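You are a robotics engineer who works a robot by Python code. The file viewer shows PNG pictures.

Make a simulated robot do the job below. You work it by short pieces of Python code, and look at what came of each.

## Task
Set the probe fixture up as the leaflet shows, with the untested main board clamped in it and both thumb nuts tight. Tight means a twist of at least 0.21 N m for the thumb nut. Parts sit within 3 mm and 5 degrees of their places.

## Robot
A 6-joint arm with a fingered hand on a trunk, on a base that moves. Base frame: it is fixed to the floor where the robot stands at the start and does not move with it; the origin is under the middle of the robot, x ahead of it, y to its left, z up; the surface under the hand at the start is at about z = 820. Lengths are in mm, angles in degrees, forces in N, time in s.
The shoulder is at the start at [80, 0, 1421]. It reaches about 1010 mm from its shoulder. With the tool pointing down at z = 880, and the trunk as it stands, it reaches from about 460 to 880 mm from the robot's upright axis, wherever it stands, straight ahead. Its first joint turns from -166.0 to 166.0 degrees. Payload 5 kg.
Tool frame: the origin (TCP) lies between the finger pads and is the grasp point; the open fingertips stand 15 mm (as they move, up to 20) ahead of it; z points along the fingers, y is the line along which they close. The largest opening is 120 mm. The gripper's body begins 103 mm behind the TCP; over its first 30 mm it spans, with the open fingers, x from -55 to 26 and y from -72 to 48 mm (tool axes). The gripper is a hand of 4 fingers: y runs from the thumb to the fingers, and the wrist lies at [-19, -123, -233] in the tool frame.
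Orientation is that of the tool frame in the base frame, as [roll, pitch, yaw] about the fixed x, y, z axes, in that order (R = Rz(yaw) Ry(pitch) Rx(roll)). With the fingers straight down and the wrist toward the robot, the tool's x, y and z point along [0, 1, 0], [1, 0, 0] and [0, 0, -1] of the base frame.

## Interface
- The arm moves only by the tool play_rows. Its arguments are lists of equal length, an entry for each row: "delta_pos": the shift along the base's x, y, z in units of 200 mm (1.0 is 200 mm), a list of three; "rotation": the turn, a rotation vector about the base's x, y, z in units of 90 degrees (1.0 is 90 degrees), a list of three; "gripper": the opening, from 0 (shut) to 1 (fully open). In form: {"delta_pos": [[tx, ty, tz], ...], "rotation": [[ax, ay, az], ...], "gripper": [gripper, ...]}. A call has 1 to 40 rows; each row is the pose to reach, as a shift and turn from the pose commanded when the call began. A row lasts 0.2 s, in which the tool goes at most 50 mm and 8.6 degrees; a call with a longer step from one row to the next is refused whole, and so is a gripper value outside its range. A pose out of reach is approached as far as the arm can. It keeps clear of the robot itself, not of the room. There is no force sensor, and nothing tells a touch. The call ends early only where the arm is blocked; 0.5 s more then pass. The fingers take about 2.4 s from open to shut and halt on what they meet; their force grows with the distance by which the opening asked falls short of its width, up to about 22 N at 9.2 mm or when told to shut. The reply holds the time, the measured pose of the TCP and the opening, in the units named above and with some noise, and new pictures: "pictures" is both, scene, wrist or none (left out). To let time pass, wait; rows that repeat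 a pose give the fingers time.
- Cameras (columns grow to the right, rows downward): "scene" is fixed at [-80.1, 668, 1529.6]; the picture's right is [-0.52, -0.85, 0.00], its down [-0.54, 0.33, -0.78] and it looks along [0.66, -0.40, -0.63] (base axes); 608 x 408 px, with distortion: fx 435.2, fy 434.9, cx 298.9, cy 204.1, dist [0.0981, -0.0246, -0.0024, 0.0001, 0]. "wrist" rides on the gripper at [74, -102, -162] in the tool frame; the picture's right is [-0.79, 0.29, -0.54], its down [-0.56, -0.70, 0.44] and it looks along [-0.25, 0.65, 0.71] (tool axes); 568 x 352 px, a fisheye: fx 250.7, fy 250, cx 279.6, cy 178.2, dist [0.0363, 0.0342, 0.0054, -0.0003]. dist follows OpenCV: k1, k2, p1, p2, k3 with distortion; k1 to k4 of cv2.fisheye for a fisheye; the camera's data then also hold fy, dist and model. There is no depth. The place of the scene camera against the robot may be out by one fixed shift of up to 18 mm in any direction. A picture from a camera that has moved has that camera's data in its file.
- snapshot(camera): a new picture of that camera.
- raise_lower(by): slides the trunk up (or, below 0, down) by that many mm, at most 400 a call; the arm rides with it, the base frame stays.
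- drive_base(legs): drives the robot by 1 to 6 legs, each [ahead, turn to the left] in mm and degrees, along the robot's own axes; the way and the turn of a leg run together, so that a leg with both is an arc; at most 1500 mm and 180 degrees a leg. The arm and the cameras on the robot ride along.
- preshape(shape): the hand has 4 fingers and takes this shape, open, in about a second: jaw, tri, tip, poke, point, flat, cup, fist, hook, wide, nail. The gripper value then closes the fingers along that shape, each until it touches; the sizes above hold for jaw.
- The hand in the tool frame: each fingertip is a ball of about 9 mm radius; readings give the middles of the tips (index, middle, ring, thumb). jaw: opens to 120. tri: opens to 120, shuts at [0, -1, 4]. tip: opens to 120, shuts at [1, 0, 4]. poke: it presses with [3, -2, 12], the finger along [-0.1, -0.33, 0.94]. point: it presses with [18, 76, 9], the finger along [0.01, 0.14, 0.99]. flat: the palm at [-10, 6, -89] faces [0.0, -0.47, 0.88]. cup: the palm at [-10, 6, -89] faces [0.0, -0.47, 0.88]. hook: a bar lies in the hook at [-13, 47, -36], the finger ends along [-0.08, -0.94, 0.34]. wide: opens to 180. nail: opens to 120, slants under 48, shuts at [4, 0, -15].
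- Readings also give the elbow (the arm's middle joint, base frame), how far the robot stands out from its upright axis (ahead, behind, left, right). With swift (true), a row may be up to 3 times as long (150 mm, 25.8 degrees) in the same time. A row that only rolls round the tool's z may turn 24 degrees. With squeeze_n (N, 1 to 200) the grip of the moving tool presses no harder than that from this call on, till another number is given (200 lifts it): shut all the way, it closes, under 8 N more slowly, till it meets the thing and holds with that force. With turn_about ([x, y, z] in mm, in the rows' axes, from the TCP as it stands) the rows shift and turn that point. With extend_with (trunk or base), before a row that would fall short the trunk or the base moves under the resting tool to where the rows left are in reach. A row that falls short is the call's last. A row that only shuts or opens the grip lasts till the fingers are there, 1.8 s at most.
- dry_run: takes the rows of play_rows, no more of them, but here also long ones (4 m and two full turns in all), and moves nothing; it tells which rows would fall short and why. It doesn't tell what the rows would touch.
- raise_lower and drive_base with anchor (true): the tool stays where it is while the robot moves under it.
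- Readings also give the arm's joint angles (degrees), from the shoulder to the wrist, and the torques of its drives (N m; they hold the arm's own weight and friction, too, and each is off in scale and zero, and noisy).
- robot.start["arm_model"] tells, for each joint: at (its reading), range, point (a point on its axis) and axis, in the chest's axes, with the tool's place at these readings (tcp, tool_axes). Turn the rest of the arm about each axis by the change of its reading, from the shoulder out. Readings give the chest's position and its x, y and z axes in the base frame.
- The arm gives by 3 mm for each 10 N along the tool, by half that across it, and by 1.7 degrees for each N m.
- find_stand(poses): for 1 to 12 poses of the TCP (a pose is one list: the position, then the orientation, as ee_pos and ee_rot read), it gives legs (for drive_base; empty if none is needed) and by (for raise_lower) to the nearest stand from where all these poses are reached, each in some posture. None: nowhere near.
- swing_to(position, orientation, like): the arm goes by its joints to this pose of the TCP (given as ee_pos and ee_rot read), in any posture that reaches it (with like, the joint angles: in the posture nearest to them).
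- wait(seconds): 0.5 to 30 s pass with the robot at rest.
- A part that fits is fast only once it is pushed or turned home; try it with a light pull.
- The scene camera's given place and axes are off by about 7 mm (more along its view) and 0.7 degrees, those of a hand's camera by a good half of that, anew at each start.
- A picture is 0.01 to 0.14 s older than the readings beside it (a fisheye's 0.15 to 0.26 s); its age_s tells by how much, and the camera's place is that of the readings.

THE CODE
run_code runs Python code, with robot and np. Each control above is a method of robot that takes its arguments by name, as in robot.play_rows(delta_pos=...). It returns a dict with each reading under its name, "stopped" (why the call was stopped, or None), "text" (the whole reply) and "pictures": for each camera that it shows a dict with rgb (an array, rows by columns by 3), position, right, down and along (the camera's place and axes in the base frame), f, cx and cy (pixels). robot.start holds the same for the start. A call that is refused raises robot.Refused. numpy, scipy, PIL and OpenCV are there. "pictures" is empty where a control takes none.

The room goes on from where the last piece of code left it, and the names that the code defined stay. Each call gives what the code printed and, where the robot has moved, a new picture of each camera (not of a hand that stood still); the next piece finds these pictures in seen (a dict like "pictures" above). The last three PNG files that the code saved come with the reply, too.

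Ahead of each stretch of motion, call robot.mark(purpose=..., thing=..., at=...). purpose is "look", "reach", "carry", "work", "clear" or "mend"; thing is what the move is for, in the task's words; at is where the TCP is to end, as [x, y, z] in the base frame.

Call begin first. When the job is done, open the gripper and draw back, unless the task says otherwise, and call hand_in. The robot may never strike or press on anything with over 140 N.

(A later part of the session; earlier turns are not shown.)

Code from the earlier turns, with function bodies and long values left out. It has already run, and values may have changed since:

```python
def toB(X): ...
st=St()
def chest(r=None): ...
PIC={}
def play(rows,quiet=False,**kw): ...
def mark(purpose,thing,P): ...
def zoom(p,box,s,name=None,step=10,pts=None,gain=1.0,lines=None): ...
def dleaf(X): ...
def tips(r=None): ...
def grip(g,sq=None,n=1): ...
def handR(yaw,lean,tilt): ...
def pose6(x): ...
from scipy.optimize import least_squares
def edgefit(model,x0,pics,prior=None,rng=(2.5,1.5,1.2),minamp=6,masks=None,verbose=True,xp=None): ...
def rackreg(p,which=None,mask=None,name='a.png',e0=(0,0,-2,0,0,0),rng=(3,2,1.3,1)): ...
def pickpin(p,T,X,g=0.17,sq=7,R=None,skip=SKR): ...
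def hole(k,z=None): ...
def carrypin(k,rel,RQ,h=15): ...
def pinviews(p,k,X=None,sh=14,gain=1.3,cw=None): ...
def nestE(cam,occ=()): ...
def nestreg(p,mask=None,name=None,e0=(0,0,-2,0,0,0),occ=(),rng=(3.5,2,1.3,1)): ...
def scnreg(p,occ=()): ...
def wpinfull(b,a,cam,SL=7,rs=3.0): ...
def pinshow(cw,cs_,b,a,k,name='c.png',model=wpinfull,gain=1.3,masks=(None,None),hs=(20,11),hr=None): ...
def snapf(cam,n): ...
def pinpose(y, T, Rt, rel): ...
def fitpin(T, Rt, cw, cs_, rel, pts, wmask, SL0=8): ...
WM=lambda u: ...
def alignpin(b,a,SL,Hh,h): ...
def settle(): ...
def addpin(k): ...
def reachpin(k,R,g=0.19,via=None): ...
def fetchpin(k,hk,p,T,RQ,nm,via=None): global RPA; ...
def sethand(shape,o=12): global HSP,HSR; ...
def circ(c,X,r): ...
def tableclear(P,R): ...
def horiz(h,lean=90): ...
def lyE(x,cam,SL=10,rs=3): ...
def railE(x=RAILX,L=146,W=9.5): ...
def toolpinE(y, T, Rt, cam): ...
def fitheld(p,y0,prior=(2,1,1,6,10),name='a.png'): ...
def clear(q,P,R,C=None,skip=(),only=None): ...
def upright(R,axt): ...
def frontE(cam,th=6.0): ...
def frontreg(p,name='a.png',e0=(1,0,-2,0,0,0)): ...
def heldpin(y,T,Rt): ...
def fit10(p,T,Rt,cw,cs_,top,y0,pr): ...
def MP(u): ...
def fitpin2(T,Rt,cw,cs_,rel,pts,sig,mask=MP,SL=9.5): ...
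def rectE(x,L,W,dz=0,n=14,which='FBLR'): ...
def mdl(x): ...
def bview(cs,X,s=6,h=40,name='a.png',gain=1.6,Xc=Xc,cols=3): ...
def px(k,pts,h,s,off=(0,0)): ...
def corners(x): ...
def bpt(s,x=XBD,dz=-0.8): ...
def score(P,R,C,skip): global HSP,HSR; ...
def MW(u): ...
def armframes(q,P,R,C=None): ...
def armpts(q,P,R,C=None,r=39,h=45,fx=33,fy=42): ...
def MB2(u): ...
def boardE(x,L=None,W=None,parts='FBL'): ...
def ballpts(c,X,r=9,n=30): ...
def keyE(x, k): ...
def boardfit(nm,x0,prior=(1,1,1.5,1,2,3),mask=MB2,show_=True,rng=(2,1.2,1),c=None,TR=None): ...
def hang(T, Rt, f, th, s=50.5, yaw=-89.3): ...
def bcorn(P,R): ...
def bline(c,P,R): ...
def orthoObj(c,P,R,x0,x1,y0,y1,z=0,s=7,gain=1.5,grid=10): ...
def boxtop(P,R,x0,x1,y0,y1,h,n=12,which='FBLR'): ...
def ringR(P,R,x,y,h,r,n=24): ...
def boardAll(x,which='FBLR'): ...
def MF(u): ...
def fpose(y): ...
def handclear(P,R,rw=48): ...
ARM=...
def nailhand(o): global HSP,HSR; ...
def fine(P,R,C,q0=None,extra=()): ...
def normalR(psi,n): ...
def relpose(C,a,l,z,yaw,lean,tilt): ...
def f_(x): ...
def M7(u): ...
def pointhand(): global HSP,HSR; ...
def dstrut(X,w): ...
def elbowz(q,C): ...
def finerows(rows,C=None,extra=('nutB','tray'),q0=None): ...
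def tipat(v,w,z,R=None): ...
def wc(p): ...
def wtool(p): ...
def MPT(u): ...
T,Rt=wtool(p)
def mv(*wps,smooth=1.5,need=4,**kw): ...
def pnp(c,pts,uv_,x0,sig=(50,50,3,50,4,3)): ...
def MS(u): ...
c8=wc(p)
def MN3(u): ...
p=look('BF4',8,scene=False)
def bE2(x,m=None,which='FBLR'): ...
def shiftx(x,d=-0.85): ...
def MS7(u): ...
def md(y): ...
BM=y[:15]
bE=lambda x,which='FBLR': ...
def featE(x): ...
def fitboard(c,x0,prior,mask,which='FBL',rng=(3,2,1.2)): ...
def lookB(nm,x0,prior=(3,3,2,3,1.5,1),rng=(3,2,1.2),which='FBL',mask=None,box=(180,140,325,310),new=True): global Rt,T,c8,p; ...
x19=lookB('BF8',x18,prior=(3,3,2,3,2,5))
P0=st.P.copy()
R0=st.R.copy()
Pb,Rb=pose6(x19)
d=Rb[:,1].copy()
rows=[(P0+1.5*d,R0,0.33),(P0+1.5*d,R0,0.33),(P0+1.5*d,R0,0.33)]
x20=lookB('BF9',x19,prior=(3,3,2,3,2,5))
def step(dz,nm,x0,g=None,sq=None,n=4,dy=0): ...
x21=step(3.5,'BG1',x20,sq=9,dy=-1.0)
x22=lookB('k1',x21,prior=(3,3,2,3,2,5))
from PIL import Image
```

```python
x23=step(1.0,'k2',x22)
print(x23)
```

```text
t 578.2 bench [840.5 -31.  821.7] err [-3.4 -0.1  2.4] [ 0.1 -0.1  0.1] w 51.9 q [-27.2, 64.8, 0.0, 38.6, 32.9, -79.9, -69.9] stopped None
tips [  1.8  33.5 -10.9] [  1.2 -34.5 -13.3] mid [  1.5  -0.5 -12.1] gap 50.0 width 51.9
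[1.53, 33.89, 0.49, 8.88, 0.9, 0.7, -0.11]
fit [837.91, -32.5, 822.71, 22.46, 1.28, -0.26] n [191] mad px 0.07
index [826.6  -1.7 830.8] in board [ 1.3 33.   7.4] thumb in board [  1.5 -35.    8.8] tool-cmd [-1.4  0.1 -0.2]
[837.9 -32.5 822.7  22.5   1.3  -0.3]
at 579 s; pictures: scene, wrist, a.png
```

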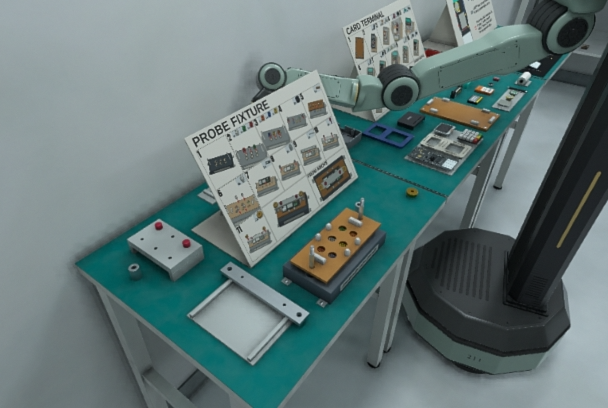

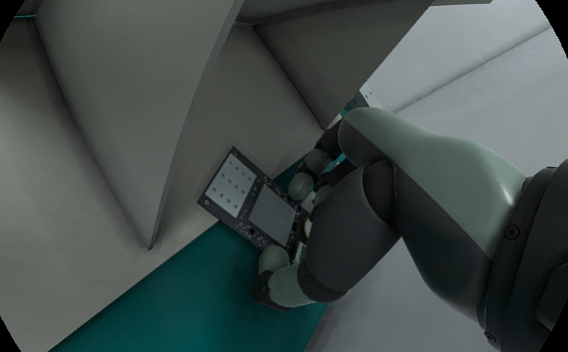

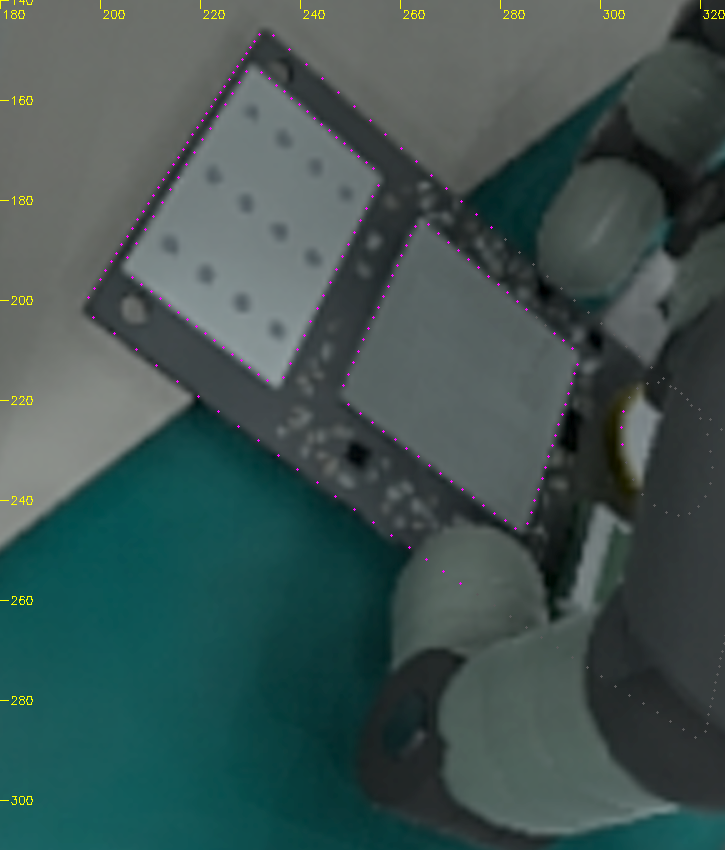

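```python
x24=step(1.0,'k3',x23)
print(x24)
```

```text
t 579.8 bench [842.8 -31.3 822.2] err [-1.  -0.3  1.9] [ 0.1 -0.1  0. ] w 51.9 q [-27.2, 64.8, 0.0, 38.7, 32.9, -80.0, -69.8] stopped None
tips [  1.8  33.5 -10.9] [  1.2 -34.5 -13.3] mid [  1.5  -0.5 -12.1] gap 50.0 width 51.9
[1.19, 34.27, 0.42, 8.61, 0.84, 0.76, -0.06]
fit [836.98, -33.01, 822.43, 22.49, 1.37, -0.22] n [191] mad px 0.07
index [825.7  -2.  831.1] in board [ 1.5 33.1  7.9] thumb in board [  1.5 -34.9   9.2] tool-cmd [-2.3 -0.3 -1.1]
[837.  -33.  822.4  22.5   1.4  -0.2]
at 580 s; pictures: scene, wrist, a.png
```

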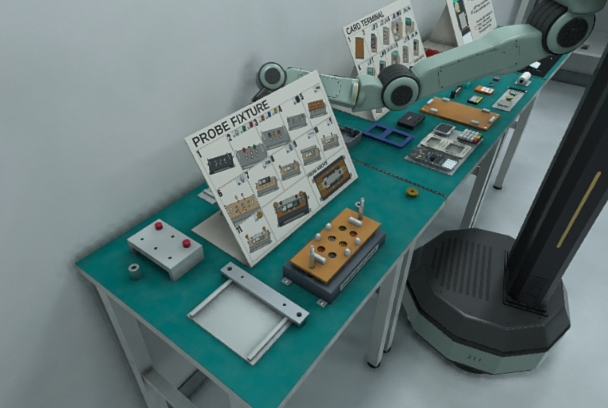

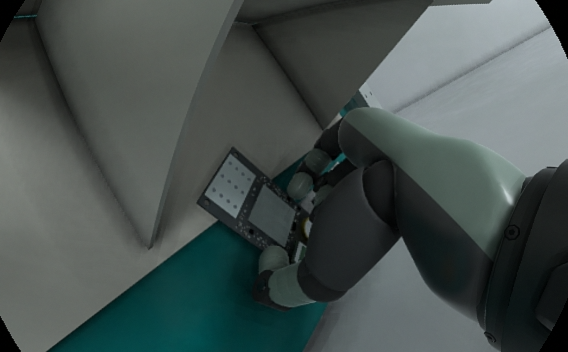

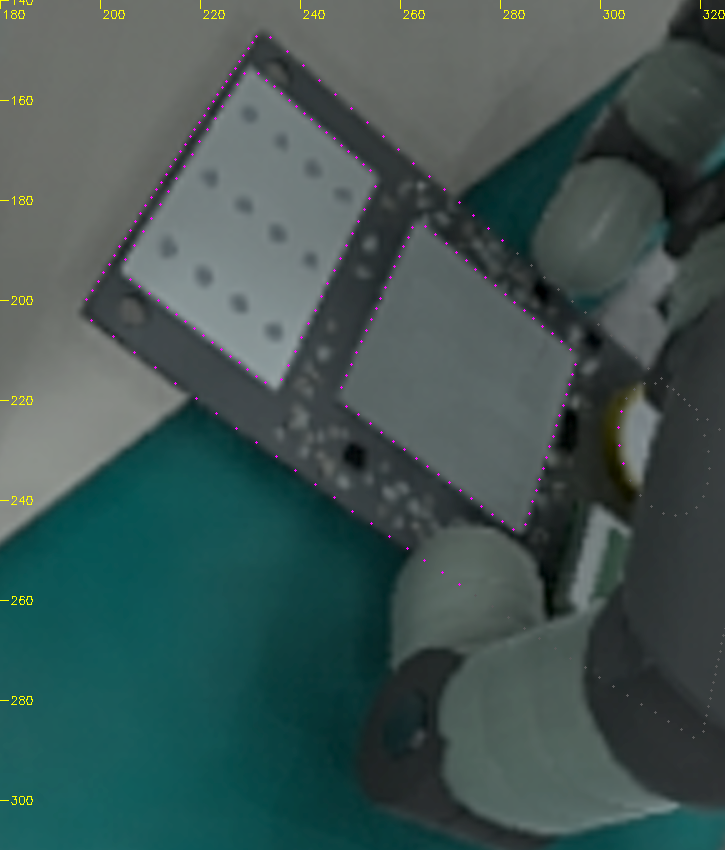

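```python
x25=step(1.0,'k4',x24)
print(x25)
```

```text
t 581.2 bench [840.9 -30.8 821.7] err [-3.   0.2  0.4] [ 0.1 -0.1  0. ] w 51.9 q [-27.2, 64.8, 0.0, 38.8, 32.9, -80.1, -69.8] stopped None
tips [  1.8  33.5 -10.9] [  1.2 -34.5 -13.3] mid [  1.5  -0.5 -12.1] gap 50.0 width 51.9
[1.18, 35.2, 0.7, 8.88, 1.04, 0.79, -0.1]
fit [838.84, -32.97, 823.69, 22.32, 0.44, -0.86] n [195] mad px 0.07
index [827.5  -2.  832.9] in board [ 1.4 33.1  8.9] thumb in board [  1.5 -35.    9.3] tool-cmd [-0.5 -0.3 -0.2]
[838.8 -33.  823.7  22.3   0.4  -0.9]
at 582 s; pictures: scene, wrist, a.png
```

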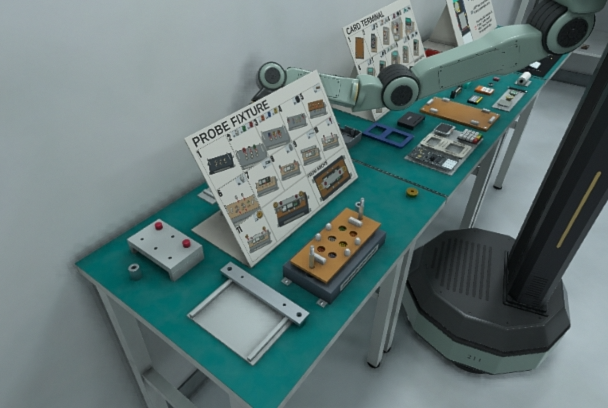

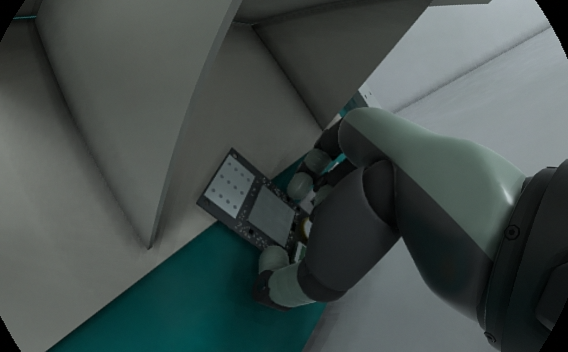

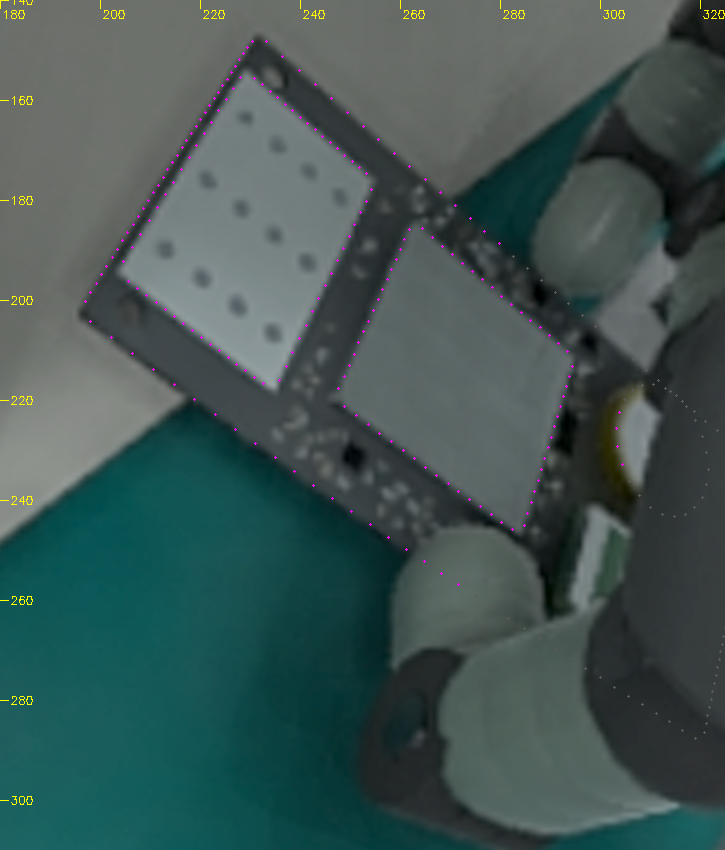

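```python
x26=step(1.2,'k5',x25)
print(x26)
```

```text
t 583.0 bench [842.1 -31.2 824.5] err [-1.8 -0.3  2. ] [ 0.1 -0.1  0. ] w 51.2 q [-27.2, 65.0, 0.0, 38.8, 32.9, -80.2, -69.7] stopped None
tips [  3.2  30.2 -12.9] [  2.2 -30.8 -14.9] mid [  2.7  -0.3 -13.9] gap 43.0 width 38.7
[1.12, 34.82, 0.67, 8.97, 1.09, 0.81, -0.06]
fit [839.27, -34.31, 826.13, 18.52, -1.19, -1.75] n [108] mad px 0.1
index [826.6  -5.7 835.1] in board [-2.6 31.   9.7] thumb in board [  2.  -29.9   8.1] tool-cmd [-1.1 -0.2 -0.8]
[839.3 -34.3 826.1  18.5  -1.2  -1.7]
at 584 s; pictures: scene, wrist, a.png
```

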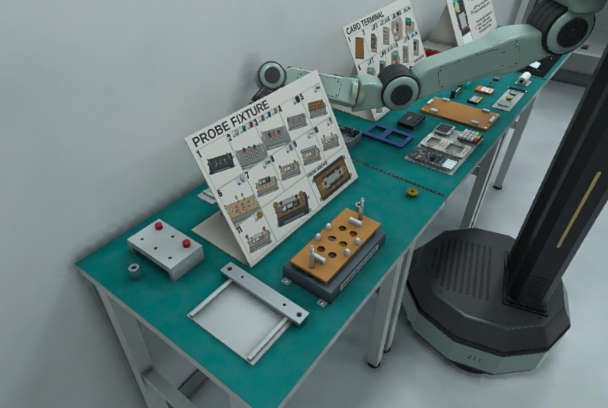

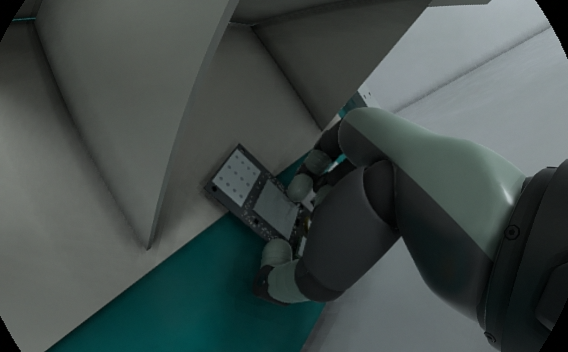

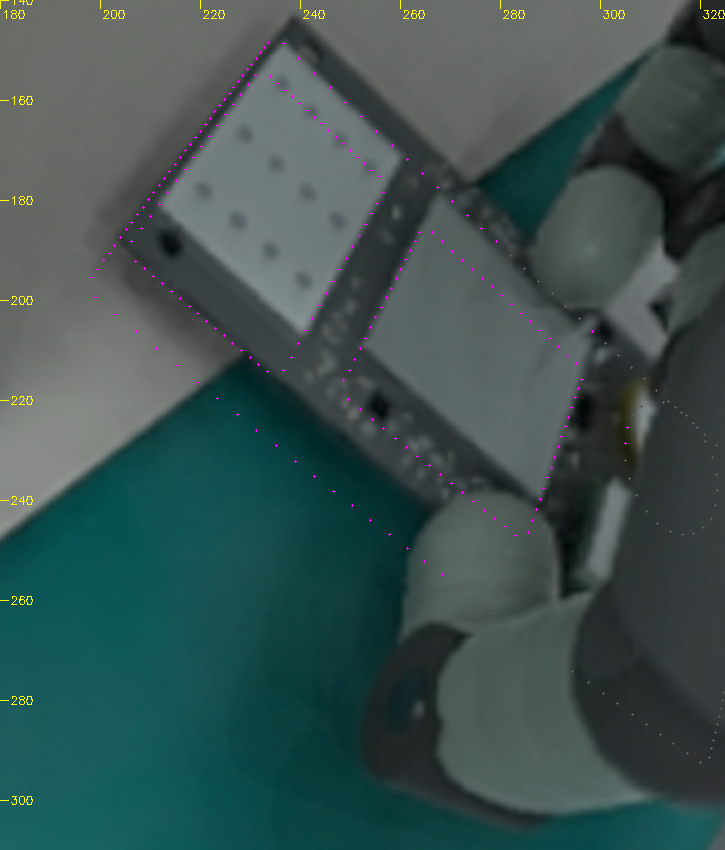

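```python
settle(); tips()
x0=np.array([836.5,-28,825,22,-5,-1.])
x27=lookB('k6',x0,prior=(6,6,4,6,8,6),rng=(5,3,2,1.2))
print(x27)
```

```text
tips [  3.2  29.6 -15. ] [  2.6 -30.3 -16.9] mid [  2.9  -0.3 -15.9] gap 41.9 width 41.0
fit [836.29, -26.24, 827.06, 17.44, -3.92, -2.32] n [181] mad px 0.08
index [826.6  -6.4 837.3] in board [-2.9 21.1 11.9] thumb in board [  2.3 -38.5   7.3] tool-cmd [-1.1 -0.2 -0.6]
[836.3 -26.2 827.1  17.4  -3.9  -2.3]
at 585 s; pictures: scene, wrist, a.png
```

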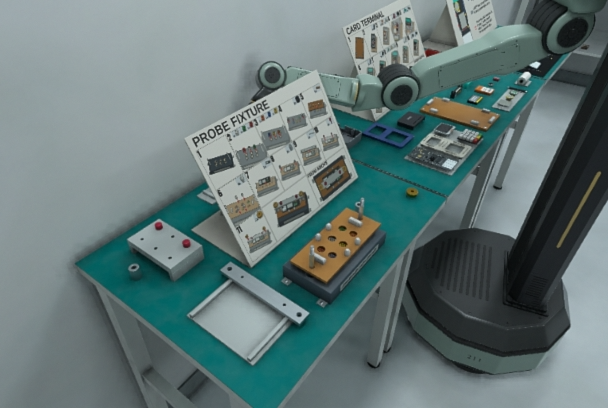

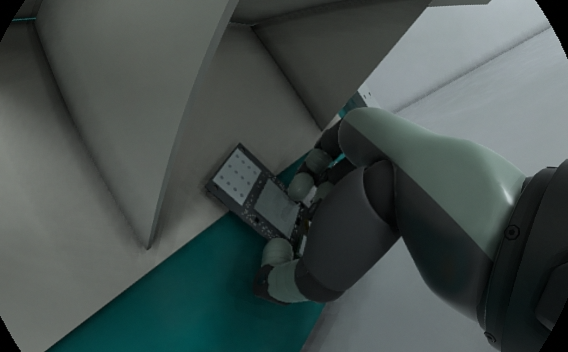

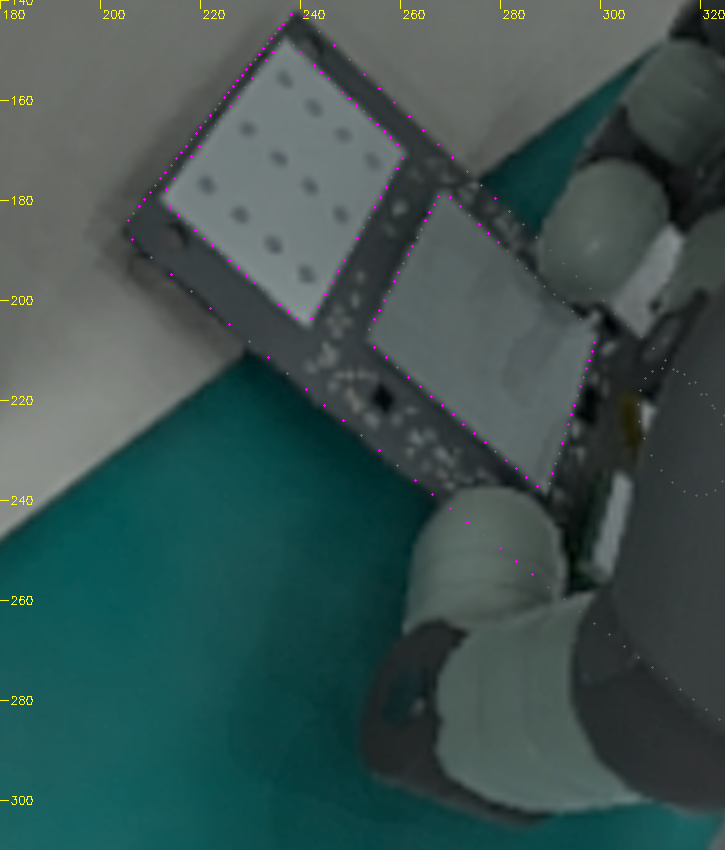

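```python
nailhand(51)
P0=st.P.copy(); R0=st.R.copy()
d=pose6(x27)[1][:,1].copy(); d[2]=0
mark('mend','main board',P0+[0,0,4])
rows=[(P0+[0,0,0.5],R0,51/120),(P0+[0,0,1.5],R0,51/120),(P0+np.array([0,0,3.0])+1.0*d,R0,51/120),(P0+np.array([0,0,4.0])+3*d,R0,51/120)]
finerows(rows); play(rows); settle(); tips(); print(st.r['joint torques'])
x28=lookB('k7',np.array([836.3,-26.5,823,17.4,1,0.]),prior=(6,6,3,6,4,4),rng=(5,3,2,1.2)); print(x28)
```

```text
fine: worst (12.7, 'leaf', -242, 1017) row 3 of 4 lowest elbow 1013 q end [-27.  66.   0.  37.  33. -80. -70.]
t 586.0 bench [840.2 -27.  826.6] err [-2.7  1.1  0.1] [ 0.1 -0.1  0.1] w 50.7 q [-27.4, 65.4, 0.0, 38.5, 32.7, -80.2, -69.5] stopped None
tips [  1.5  35.3 -12.8] [  2.4 -35.6 -14.1] mid [  1.9  -0.2 -13.4] gap 52.9 width 50.7
[1.35, 34.68, 0.66, 9.05, 1.05, 0.83, -0.09]
fit [837.93, -27.69, 821.99, 17.58, 1.42, -0.33] n [195] mad px 0.08
index [826.    1.2 838.8] in board [-2.6 31.5 16.1] thumb in board [  2.1 -39.2  16.3] tool-cmd [-0.5 -1.6 -1.4]
[837.9 -27.7 822.   17.6   1.4  -0.3]
at 587 s; pictures: scene, wrist, a.png
```

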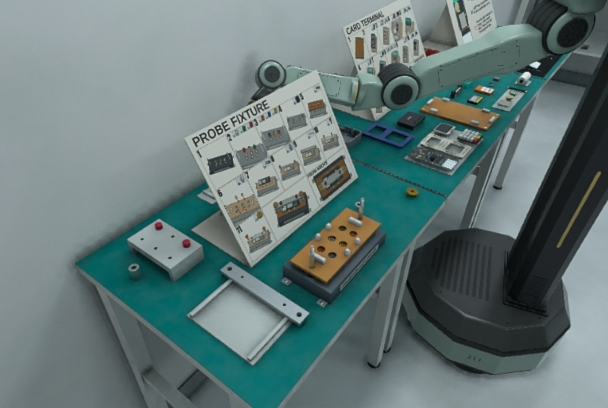

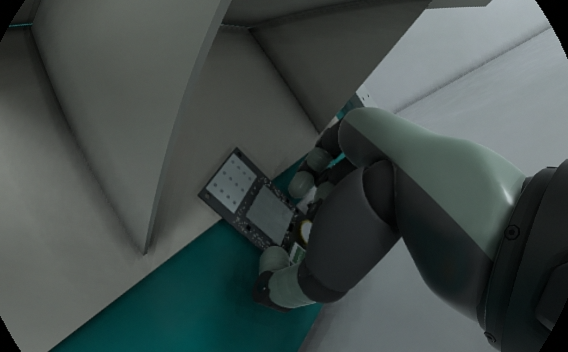

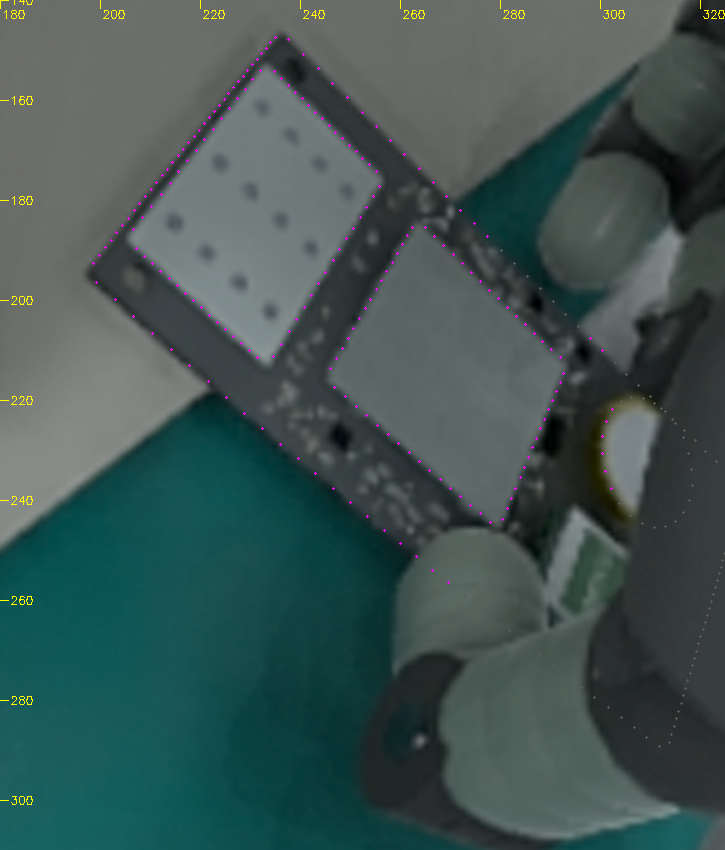

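```python
FI=np.array([1.5,35.3,-12.8]); FT=np.array([2.4,-35.6,-14.1])
def rel_now(x):
    # commanded pose -> as-measured tool pose (of the last look) as a fixed correction
    P0,R0=p['cmd']; return T-P0, Rt@R0.T
def aim(x,xg,yi,zi,zt,lean=9.5):
    dP,dR=rel_now(x); Pb,Rb=pose6(x)
    def f_(u):
        R=dR@handR(u[3],lean,u[4]); Tt=u[:3]+dP
        a=Rb.T@(Tt+R@FI-Pb); b=Rb.T@(Tt+R@FT-Pb); yy=Rb.T@R[:,1]
        return [(a[0]+b[0])/2-xg,a[1]-yi,a[2]-zi,b[2]-zt,yy[0]*70]
    s_=least_squares(f_,np.r_[st.P,108,-2]); u=s_.x; print('aim',toB(u[:3]),u[3:].round(2)); return u[:3],handR(u[3],lean,u[4])
for ln in (9.5,6,3,0):
    Pa,Ra=aim(x28,1.5,39,8.6,12.2,ln); print(ln,fine(Pa,Ra,chest(),q0=np.array(st.r['joint angles']),extra=('nutB','tray')))
print(np.array(st.r['fingertips']))
```

```text
aim [842.7 -21.2 821. ] [107.7   0.7]
9.5 (0.2, 'leaf', -242, array([-28.9,  66.3,   0. ,  36.3,  28. , -77.6, -64.6]))
aim [842.  -21.4 820.7] [107.7   0.6]
6 (0.0, 'leaf', -241, array([-28.4,  71.4,   0. ,  25.4,  30.1, -75.2, -66.2]))
aim [841.3 -21.6 820.6] [107.7   0.6]
3 (np.float64(-60.40957036154695), 'reach', 0, array([-27.9,  77.4,   0. ,  12.5,  32.3, -71.7, -68.8]))
aim [840.6 -21.8 820.4] [107.6   0.5]
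0 (np.float64(-70.59948958083388), 'reach', 0, array([-27.5,  77.4,   0. ,  12.5,  33.3, -74.2, -67.6]))
[[  1.5  35.3 -12.8]
 [-10.8  -3.7 -54.5]
 [-32.3  -7.9 -66.1]
 [  2.4 -35.6 -14.1]]
at 587 s; pictures: none, as the robot has not moved
```

```python
def aim(x,xg,yi,zi,zt,lean=9.5,yaw=112,quiet=False):
    dP,dR=rel_now(x); Pb,Rb=pose6(x)
    def f_(u):
        R=dR@handR(yaw,lean,u[3]); Tt=u[:3]+dP
        a=Rb.T@(Tt+R@FI-Pb); b=Rb.T@(Tt+R@FT-Pb)
        return [(a[0]+b[0])/2-xg,a[1]-yi,a[2]-zi,b[2]-zt]
    s_=least_squares(f_,np.r_[st.P,-2]); u=s_.x
    if not quiet: print('aim',toB(u[:3]),u[3:].round(2))
    return u[:3],handR(yaw,lean,u[3])
for yw in (110,112,114,116):
  for ln in (12,9.5,7):
    Pa,Ra=aim(x28,1.5,39,8.6,12.2,ln,yw,True); print(yw,ln,fine(Pa,Ra,chest(),q0=np.array(st.r['joint angles']),extra=('nutB','tray')))
```

```text
110 12 (0.0, 'leaf', -242, array([-29. ,  64.8,   0. ,  39.4,  27.8, -78.1, -67. ]))
110 9.5 (0.8, 'leaf', -139, array([-28.7,  67.8,   0. ,  33.3,  29.1, -77.3, -67.6]))
110 7 (0.0, 'leaf', -241, array([-28.3,  71.9,   0. ,  24.3,  30.6, -75.2, -69.1]))
112 12 (0.4, 'leaf', -242, array([-28.8,  65.9,   0. ,  37.1,  28.8, -78. , -69.5]))
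112 9.5 (0.8, 'leaf', -139, array([-28.5,  69.3,   0. ,  30. ,  30.1, -76.8, -70.4]))
112 7 (np.float64(-51.552513121356114), 'reach', 0, array([-28.2,  75.6,   0. ,  16.4,  31.9, -72.6, -73.2]))
114 12 (1.1, 'leaf', -242, array([-28.6,  67.1,   0. ,  34.5,  29.8, -77.9, -72.1]))
114 9.5 (0.1, 'leaf', -241, array([-28.4,  71.1,   0. ,  26. ,  31.1, -76.1, -73.4]))
114 7 (np.float64(-58.72553916402652), 'reach', 0, array([-28.1,  77.4,   0. ,  12.5,  32.9, -72. , -76.3]))
116 12 (1.5, 'leaf', -242, array([-28.5,  68.6,   0. ,  31.4,  30.8, -77.5, -74.9]))
116 9.5 (0.0, 'leaf', -242, array([-28.2,  73.9,   0. ,  19.9,  32.2, -74.4, -77. ]))
116 7 (np.float64(-62.638939321702914), 'reach', 0, array([-28. ,  77.4,   0. ,  12.5,  33.4, -73.2, -78.1]))
at 587 s; pictures: none, as the robot has not moved
```

```python
print(len(ARM))
def crit(P,R,C=None):
    C=chest() if C is None else C
    a=fine(P,R,C,q0=np.array(st.r['joint angles']),extra=('nutB','tray')); q=a[3]
    if a[1]=='reach': return a
    W,A=armframes(q,P,R,C); X=toB(W+ARM@A.T); dl=dleaf(X); i=dl.argmin()
    return a[:3],ARM[i].round(0),X[i].round(0),toB(W).round(0),q.round(0),round(elbowz(q,C)[2])
print(crit(st.P,st.R))
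Pa,Ra=aim(x28,1.5,39,8.6,12.2,9.5,112); print(crit(Pa,Ra))
print(chest())
```

```text
432
((12.7, 'leaf', -242), array([-22.,  34., 142.]), array([ 748., -225., 1023.]), array([ 875., -157., 1055.]), array([-27.,  66.,   0.,  37.,  33., -80., -70.]), 1017)
aim [842.6 -20.9 821. ] [0.7]
((0.8, 'leaf', -139), array([  0.,  34., 134.]), array([ 754., -216., 1051.]), array([ 870., -140., 1055.]), array([-29.,  69.,   0.,  30.,  30., -77., -70.]), 1039)
[[   0.8   -0.6    0.   499.6]
 [   0.6    0.8    0.  -553.4]
 [  -0.    -0.     1.  1146.7]
 [   0.     0.     0.     1. ]]
at 587 s; pictures: none, as the robot has not moved
```

```python
Pa,Ra=aim(x28,1.5,34.6,9.0,9.0,9.5,108); print(crit(Pa,Ra))
mark('mend','main board',Pa)
mv(dict(P=Pa+[0,0,5],R=Ra,n=2),dict(P=Pa,v=2.0),smooth=1.0); settle(); tips(); print(st.r['joint torques'])
x29=lookB('k8',x28,prior=(3,3,2,3,2,3)); print(x29)
```

```text
aim [843.9 -24.7 819.5] [-2.3]
((12.2, 'leaf', -242), array([-22.,  34., 142.]), array([ 741., -225., 1012.]), array([ 867., -156., 1047.]), array([-28.,  64.,   0.,  40.,  31., -78., -66.]), 1004)
fine: worst (11.2, 'leaf', -242, 1006) row 2 of 6 lowest elbow 1004 q end [-28.  64.   0.  40.  31. -78. -66.]
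t 588.1 bench [841.8 -24.4 822.8] err [-2.   0.3  3.3] [-0.2 -0.1  0.2] w 50.7 q [-27.9, 64.1, 0.0, 40.3, 31.0, -78.5, -65.6] stopped None
tips [  1.5  35.3 -12.8] [  1.6 -35.4 -13.9] mid [  1.6  -0.1 -13.4] gap 52.7 width 50.7
[0.81, 32.95, 0.46, 8.37, 0.88, 0.75, -0.08]
fit [837.15, -26.97, 823.44, 17.6, 4.64, 1.38] n [185] mad px 0.08
index [828.3   6.5 833.3] in board [ 1.6 35.3  7.1] thumb in board [  2.4 -35.3  11.3] tool-cmd [-1.  -0.6  0.2]
[837.1 -27.  823.4  17.6   4.6   1.4]
at 589 s; pictures: scene, wrist, a.png
```

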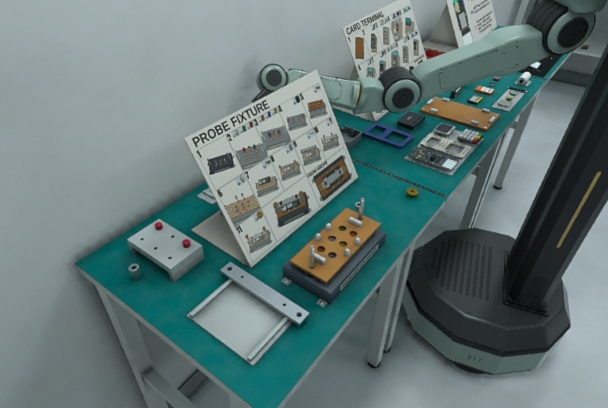

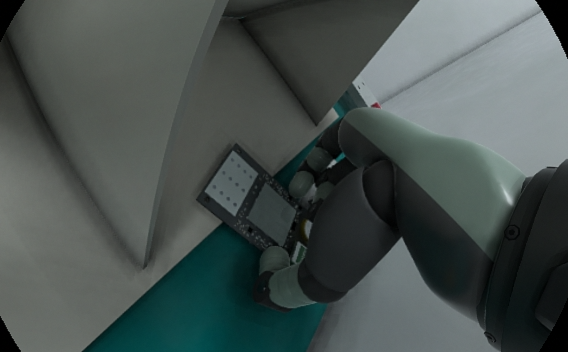

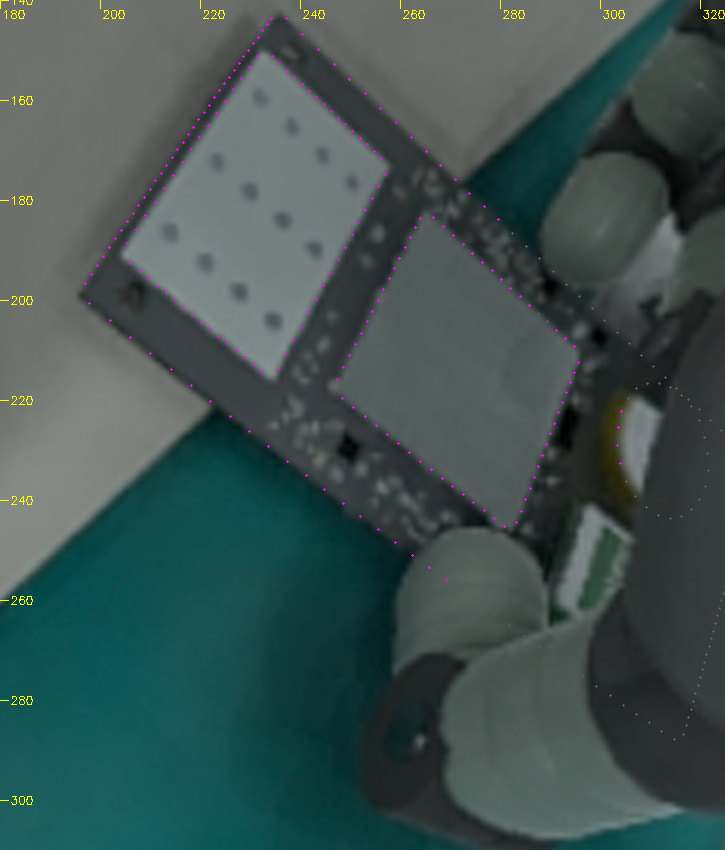

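```python
d=pose6(x28)[1][:,1].copy(); d[2]=0; d/=np.linalg.norm(d)
P0=st.P.copy()
mv(dict(P=P0+[0,0,4],n=2),dict(P=P0+np.array([0,0,4])-1.8*d,n=2),dict(P=P0+np.array([0,0,0.3])-1.8*d,v=1.8),smooth=1.0); settle(); tips(); print(st.r['joint torques'])
x30=lookB('k9',np.array([837.3,-27.3,822.5,17.6,2,0.]),prior=(3,3,2,3,4,3),rng=(4,2,1.2)); print(x30)
```

```text
fine: worst (11.4, 'leaf', -242, 1006) row 2 of 8 lowest elbow 1003 q end [-28.  64.   0.  40.  31. -78. -66.]
t 590.4 bench [842.3 -25.4 821.2] err [-2.1  1.   1.4] [0.1 0.  0.2] w 51.0 q [-27.8, 63.7, 0.0, 41.2, 31.1, -79.0, -65.5] stopped None
tips [  1.7  33.7 -13. ] [  1.7 -36.  -14. ] mid [  1.7  -1.1 -13.5] gap 51.7 width 50.9
[1.32, 32.4, 0.73, 8.53, 0.76, 0.66, -0.11]
fit [836.85, -26.39, 823.01, 17.43, 0.73, -0.7] n [189] mad px 0.08
index [828.4   3.2 834.6] in board [ 0.9 30.9 11.1] thumb in board [  2.2 -38.7  10.2] tool-cmd [-1.8 -0.5  0.9]
[836.9 -26.4 823.   17.4   0.7  -0.7]
at 591 s; pictures: scene, wrist, a.png
```

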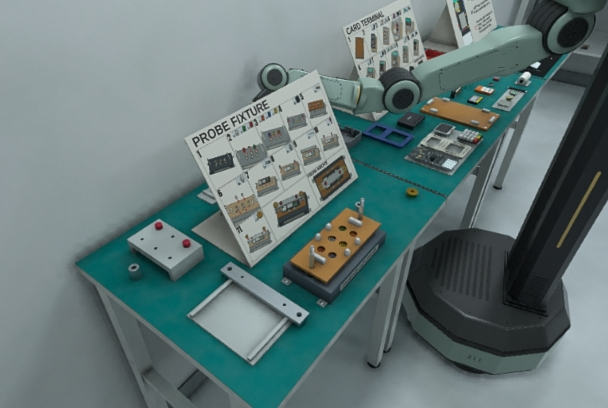

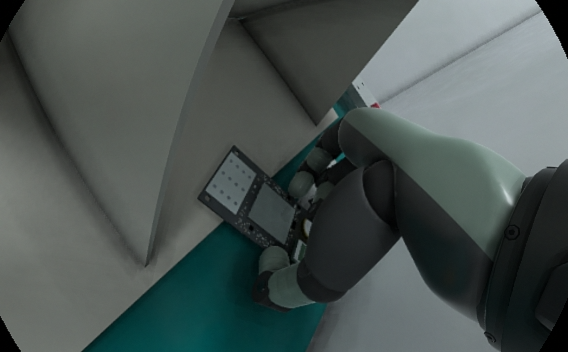

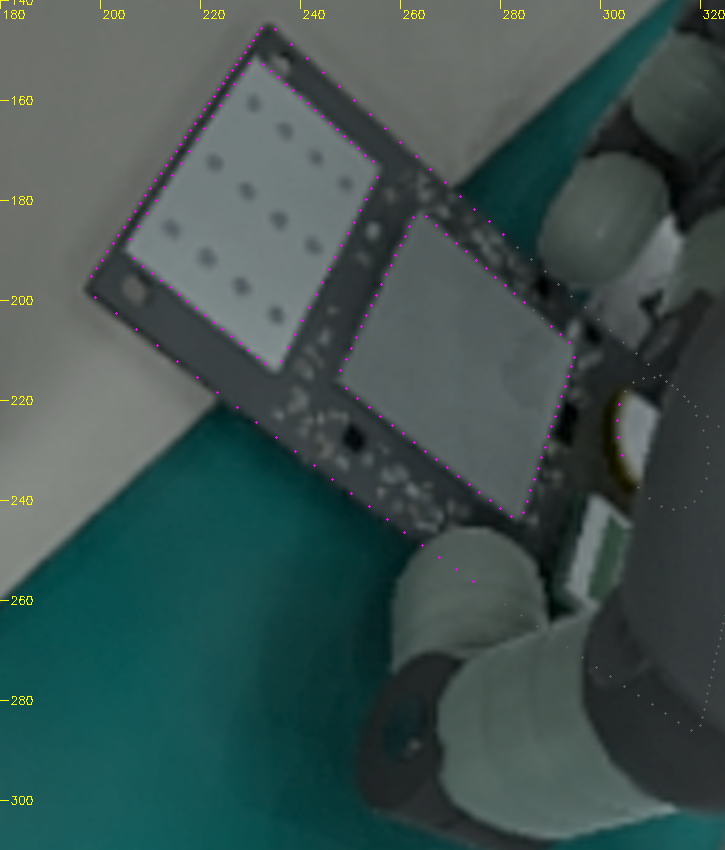

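```python
P0=st.P.copy()
mv(dict(P=P0+[0,0,3.6],n=2),dict(P=P0+np.array([0,0,3.6])+1.4*d,n=2),smooth=1.0); settle(); tips(); print(st.r['joint torques'])
x31=lookB('k10',x30,prior=(3,3,2,3,3,3),rng=(3,2,1.2)); print(x31)
def nom(x):
    Pb,Rb=pose6(x); print('nominal index',(Rb.T@(T+Rt@FI-Pb)).round(2),'thumb',(Rb.T@(T+Rt@FT-Pb)).round(2))
nom(x31)
```

```text
fine: worst (11.5, 'leaf', -242, 1006) row 4 of 5 lowest elbow 1004 q end [-28.  64.   0.  40.  31. -78. -66.]
t 592.0 bench [841.6 -25.3 824.5] err [-2.4 -0.2  1.1] [ 0.1  0.1 -0.2] w 51.1 q [-27.8, 63.6, 0.0, 41.6, 31.1, -79.1, -64.9] stopped None
tips [  2.1  35.4 -11.8] [  1.7 -36.  -14. ] mid [  1.9  -0.3 -12.9] gap 53.4 width 51.1
[1.27, 34.63, 0.39, 9.4, 1.0, 0.92, -0.08]
fit [836.85, -26.49, 822.19, 17.45, 1.36, -0.29] n [194] mad px 0.07
index [827.4   5.7 834.6] in board [ 0.7 33.8 11.6] thumb in board [  1.8 -37.6  12.6] tool-cmd [-1.8 -1.  -1.5]
[836.9 -26.5 822.2  17.5   1.4  -0.3]
nominal index [ 1.2 33.7 12.7] thumb [  1.1 -37.2  12.6]
at 593 s; pictures: scene, wrist, a.png
```

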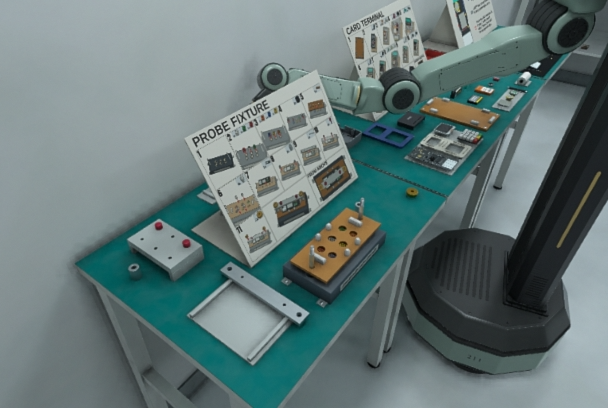

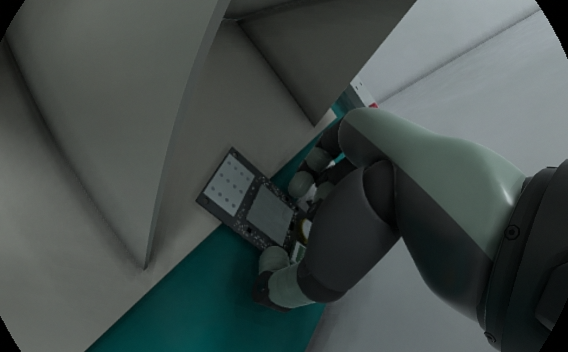

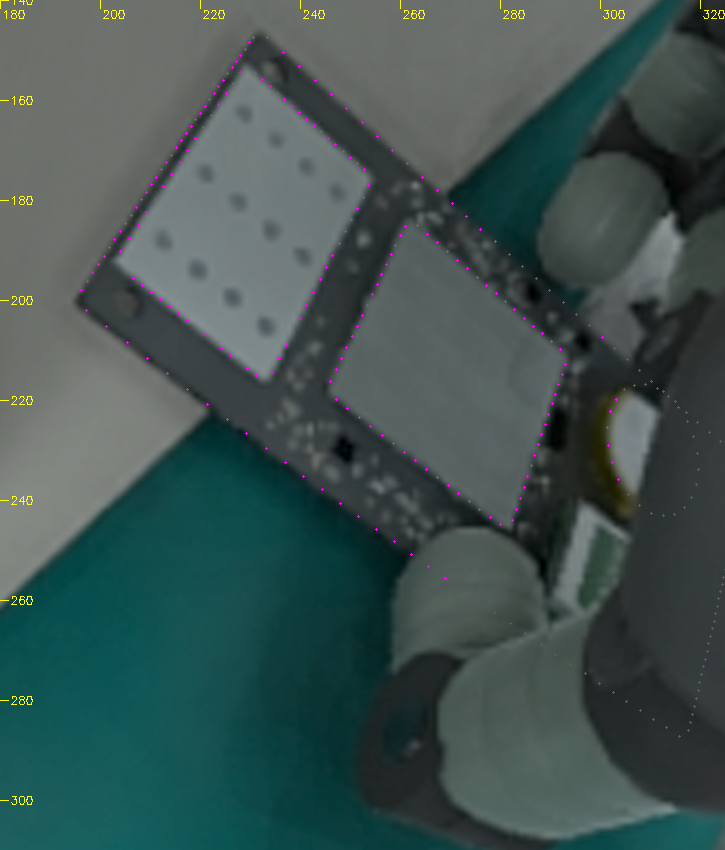

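```python
P0=st.P.copy()
mv(dict(P=P0+np.array([0,0,-3.6])+0.2*d,n=3),smooth=1.0); settle(); tips(); print(st.r['joint torques'])
x32=lookB('k11',x31,prior=(3,3,2,3,4,3),rng=(3,2,1.2)); print(x32); nom(x32)
```

```text
fine: worst (11.7, 'leaf', -242, 1005) row 0 of 4 lowest elbow 1004 q end [-28.  64.   0.  40.  31. -78. -66.]
t 593.7 bench [842.  -25.  821.2] err [-1.9 -0.1  1.4] [ 0.1  0.  -0.2] w 51.1 q [-27.9, 63.6, 0.0, 41.0, 31.1, -78.5, -65.2] stopped None
tips [  2.1  35.4 -11.8] [  1.7 -36.  -14. ] mid [  1.9  -0.3 -12.9] gap 53.4 width 51.1
[1.42, 34.92, 0.77, 9.16, 1.0, 0.9, -0.07]
fit [836.75, -26.58, 821.92, 17.45, 1.37, -0.24] n [188] mad px 0.08
index [827.7   6.  831. ] in board [ 1.1 34.1  8.3] thumb in board [  2.2 -37.4   9.2] tool-cmd [-1.5 -0.9 -1.5]
[836.8 -26.6 821.9  17.4   1.4  -0.2]
nominal index [ 1.6 34.   9.3] thumb [  1.5 -37.    9.2]
at 594 s; pictures: scene, wrist, a.png
```

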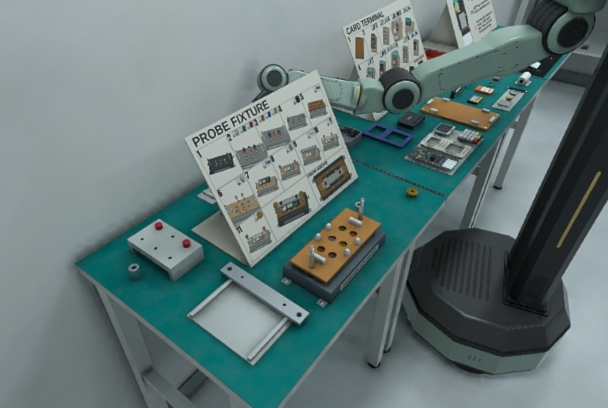

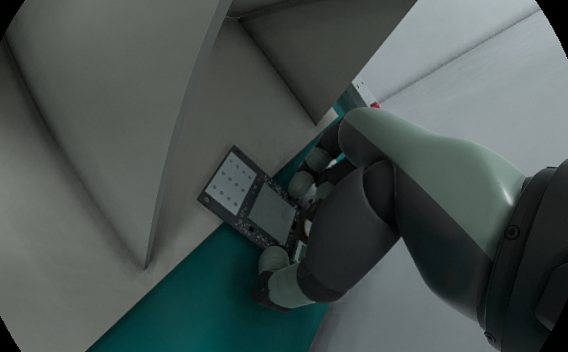

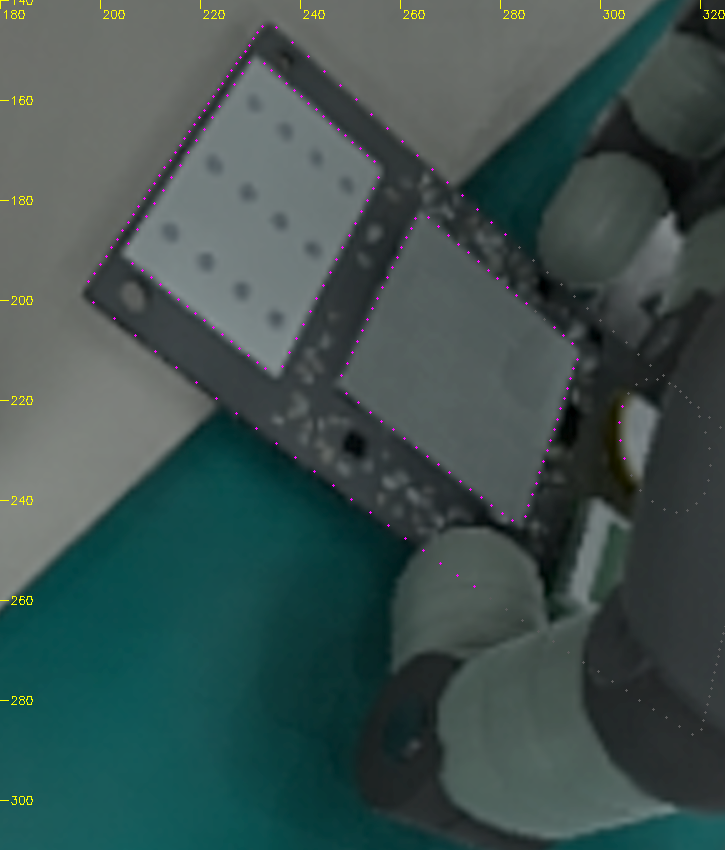

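```python
P0=st.P.copy()
mv(dict(P=P0+np.array([0,0,-1.4]),n=2),smooth=1.0); settle(); print(st.r['joint torques'])
x33=lookB('k12',x32,prior=(3,3,2,3,4,3),rng=(3,2,1.2)); print(x33); nom(x33)
Pb,Rb=pose6(x33); zi=(Rb.T@(T+Rt@FI-Pb))[2]; zt=(Rb.T@(T+Rt@FT-Pb))[2]
if 7.2<zi<8.3 and 7.2<zt<8.3:
    grip(0.0,sq=6); settle(); tips(); print(st.r['joint torques'])
    x34=lookB('k13',x33,prior=(3,3,3,3,4,6),rng=(4,2,1.2)); print(x34)
```

```text
fine: worst (12.4, 'leaf', -242, 1004) row 0 of 3 lowest elbow 1004 q end [-28.  64.   0.  39.  31. -78. -66.]
t 595.1 bench [842.  -24.9 820.7] err [-1.9  0.1  2.3] [ 0.1  0.  -0.2] w 51.1 q [-27.9, 63.6, 0.0, 40.8, 31.1, -78.4, -65.3] stopped None
[1.36, 33.95, 0.65, 9.47, 0.91, 0.79, -0.04]
fit [837.45, -27.58, 822.34, 17.34, 1.57, -0.12] n [187] mad px 0.08
index [828.8   5.  830.7] in board [ 1.4 33.9  7.4] thumb in board [  2.5 -37.4   8.3] tool-cmd [-0.8 -1.5 -0.9]
[837.5 -27.6 822.3  17.3   1.6  -0.1]
nominal index [ 1.6 34.4  8. ] thumb [  1.6 -36.5   8.2]
t 596.3 bench [842.  -24.8 820.4] err [-1.9  0.2  2. ] [ 0.1  0.  -0.2] w 50.7 q [-27.9, 63.6, 0.0, 40.8, 31.2, -78.4, -65.3] stopped None
tips [  2.2  35.1 -12.2] [  1.8 -34.9 -13.5] mid [  2.    0.1 -12.8] gap 52.0 width 50.7
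[0.91, 34.01, 0.75, 8.48, 0.91, 0.76, -0.06]
fit [837.32, -27.45, 822.35, 17.11, 1.28, -0.39] n [189] mad px 0.07
index [828.4   5.  831. ] in board [ 1.1 33.8  7.9] thumb in board [  2.6 -36.2   7.8] tool-cmd [-0.8 -1.6 -0.5]
[837.3 -27.5 822.4  17.1   1.3  -0.4]
at 597 s; pictures: scene, wrist, a.png
```

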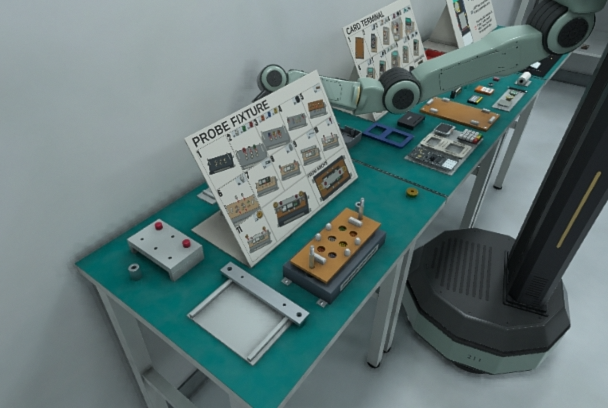

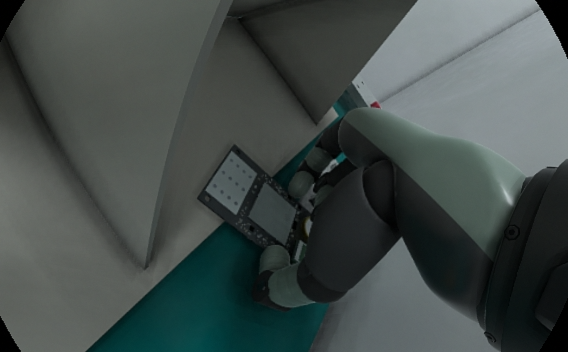

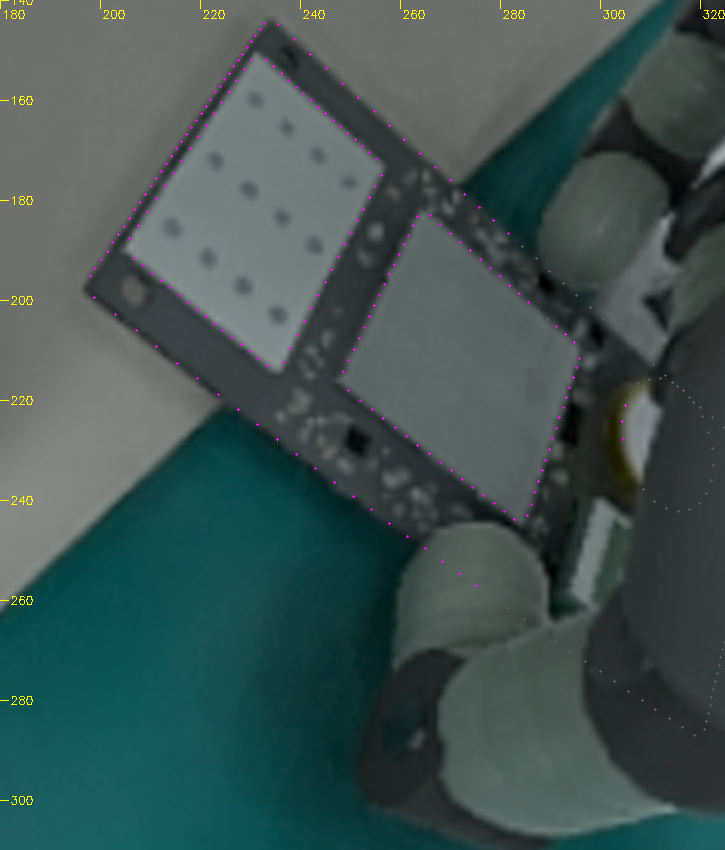

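```python
x35=step(1.5,'k14',x34,g=0.35,sq=8); print(x35)
```

```text
t 597.8 bench [842.  -23.6 819.5] err [-1.9  1.3 -0.4] [-0.   0.1 -0.1] w 50.7 q [-27.9, 63.7, 0.0, 40.9, 31.2, -78.5, -65.2] stopped None
tips [  2.2  35.1 -12.2] [  1.8 -34.9 -13.5] mid [  2.    0.1 -12.8] gap 52.0 width 50.7
[1.18, 35.26, 0.83, 9.27, 0.97, 0.91, -0.13]
fit [836.67, -26.42, 822.96, 17.1, 0.35, -0.77] n [190] mad px 0.08
index [827.7   5.9 832.1] in board [ 1.  33.6  8.9] thumb in board [  2.6 -36.4   7.7] tool-cmd [-1.4 -0.7 -0.9]
[836.7 -26.4 823.   17.1   0.4  -0.8]
at 598 s; pictures: scene, wrist, a.png
```

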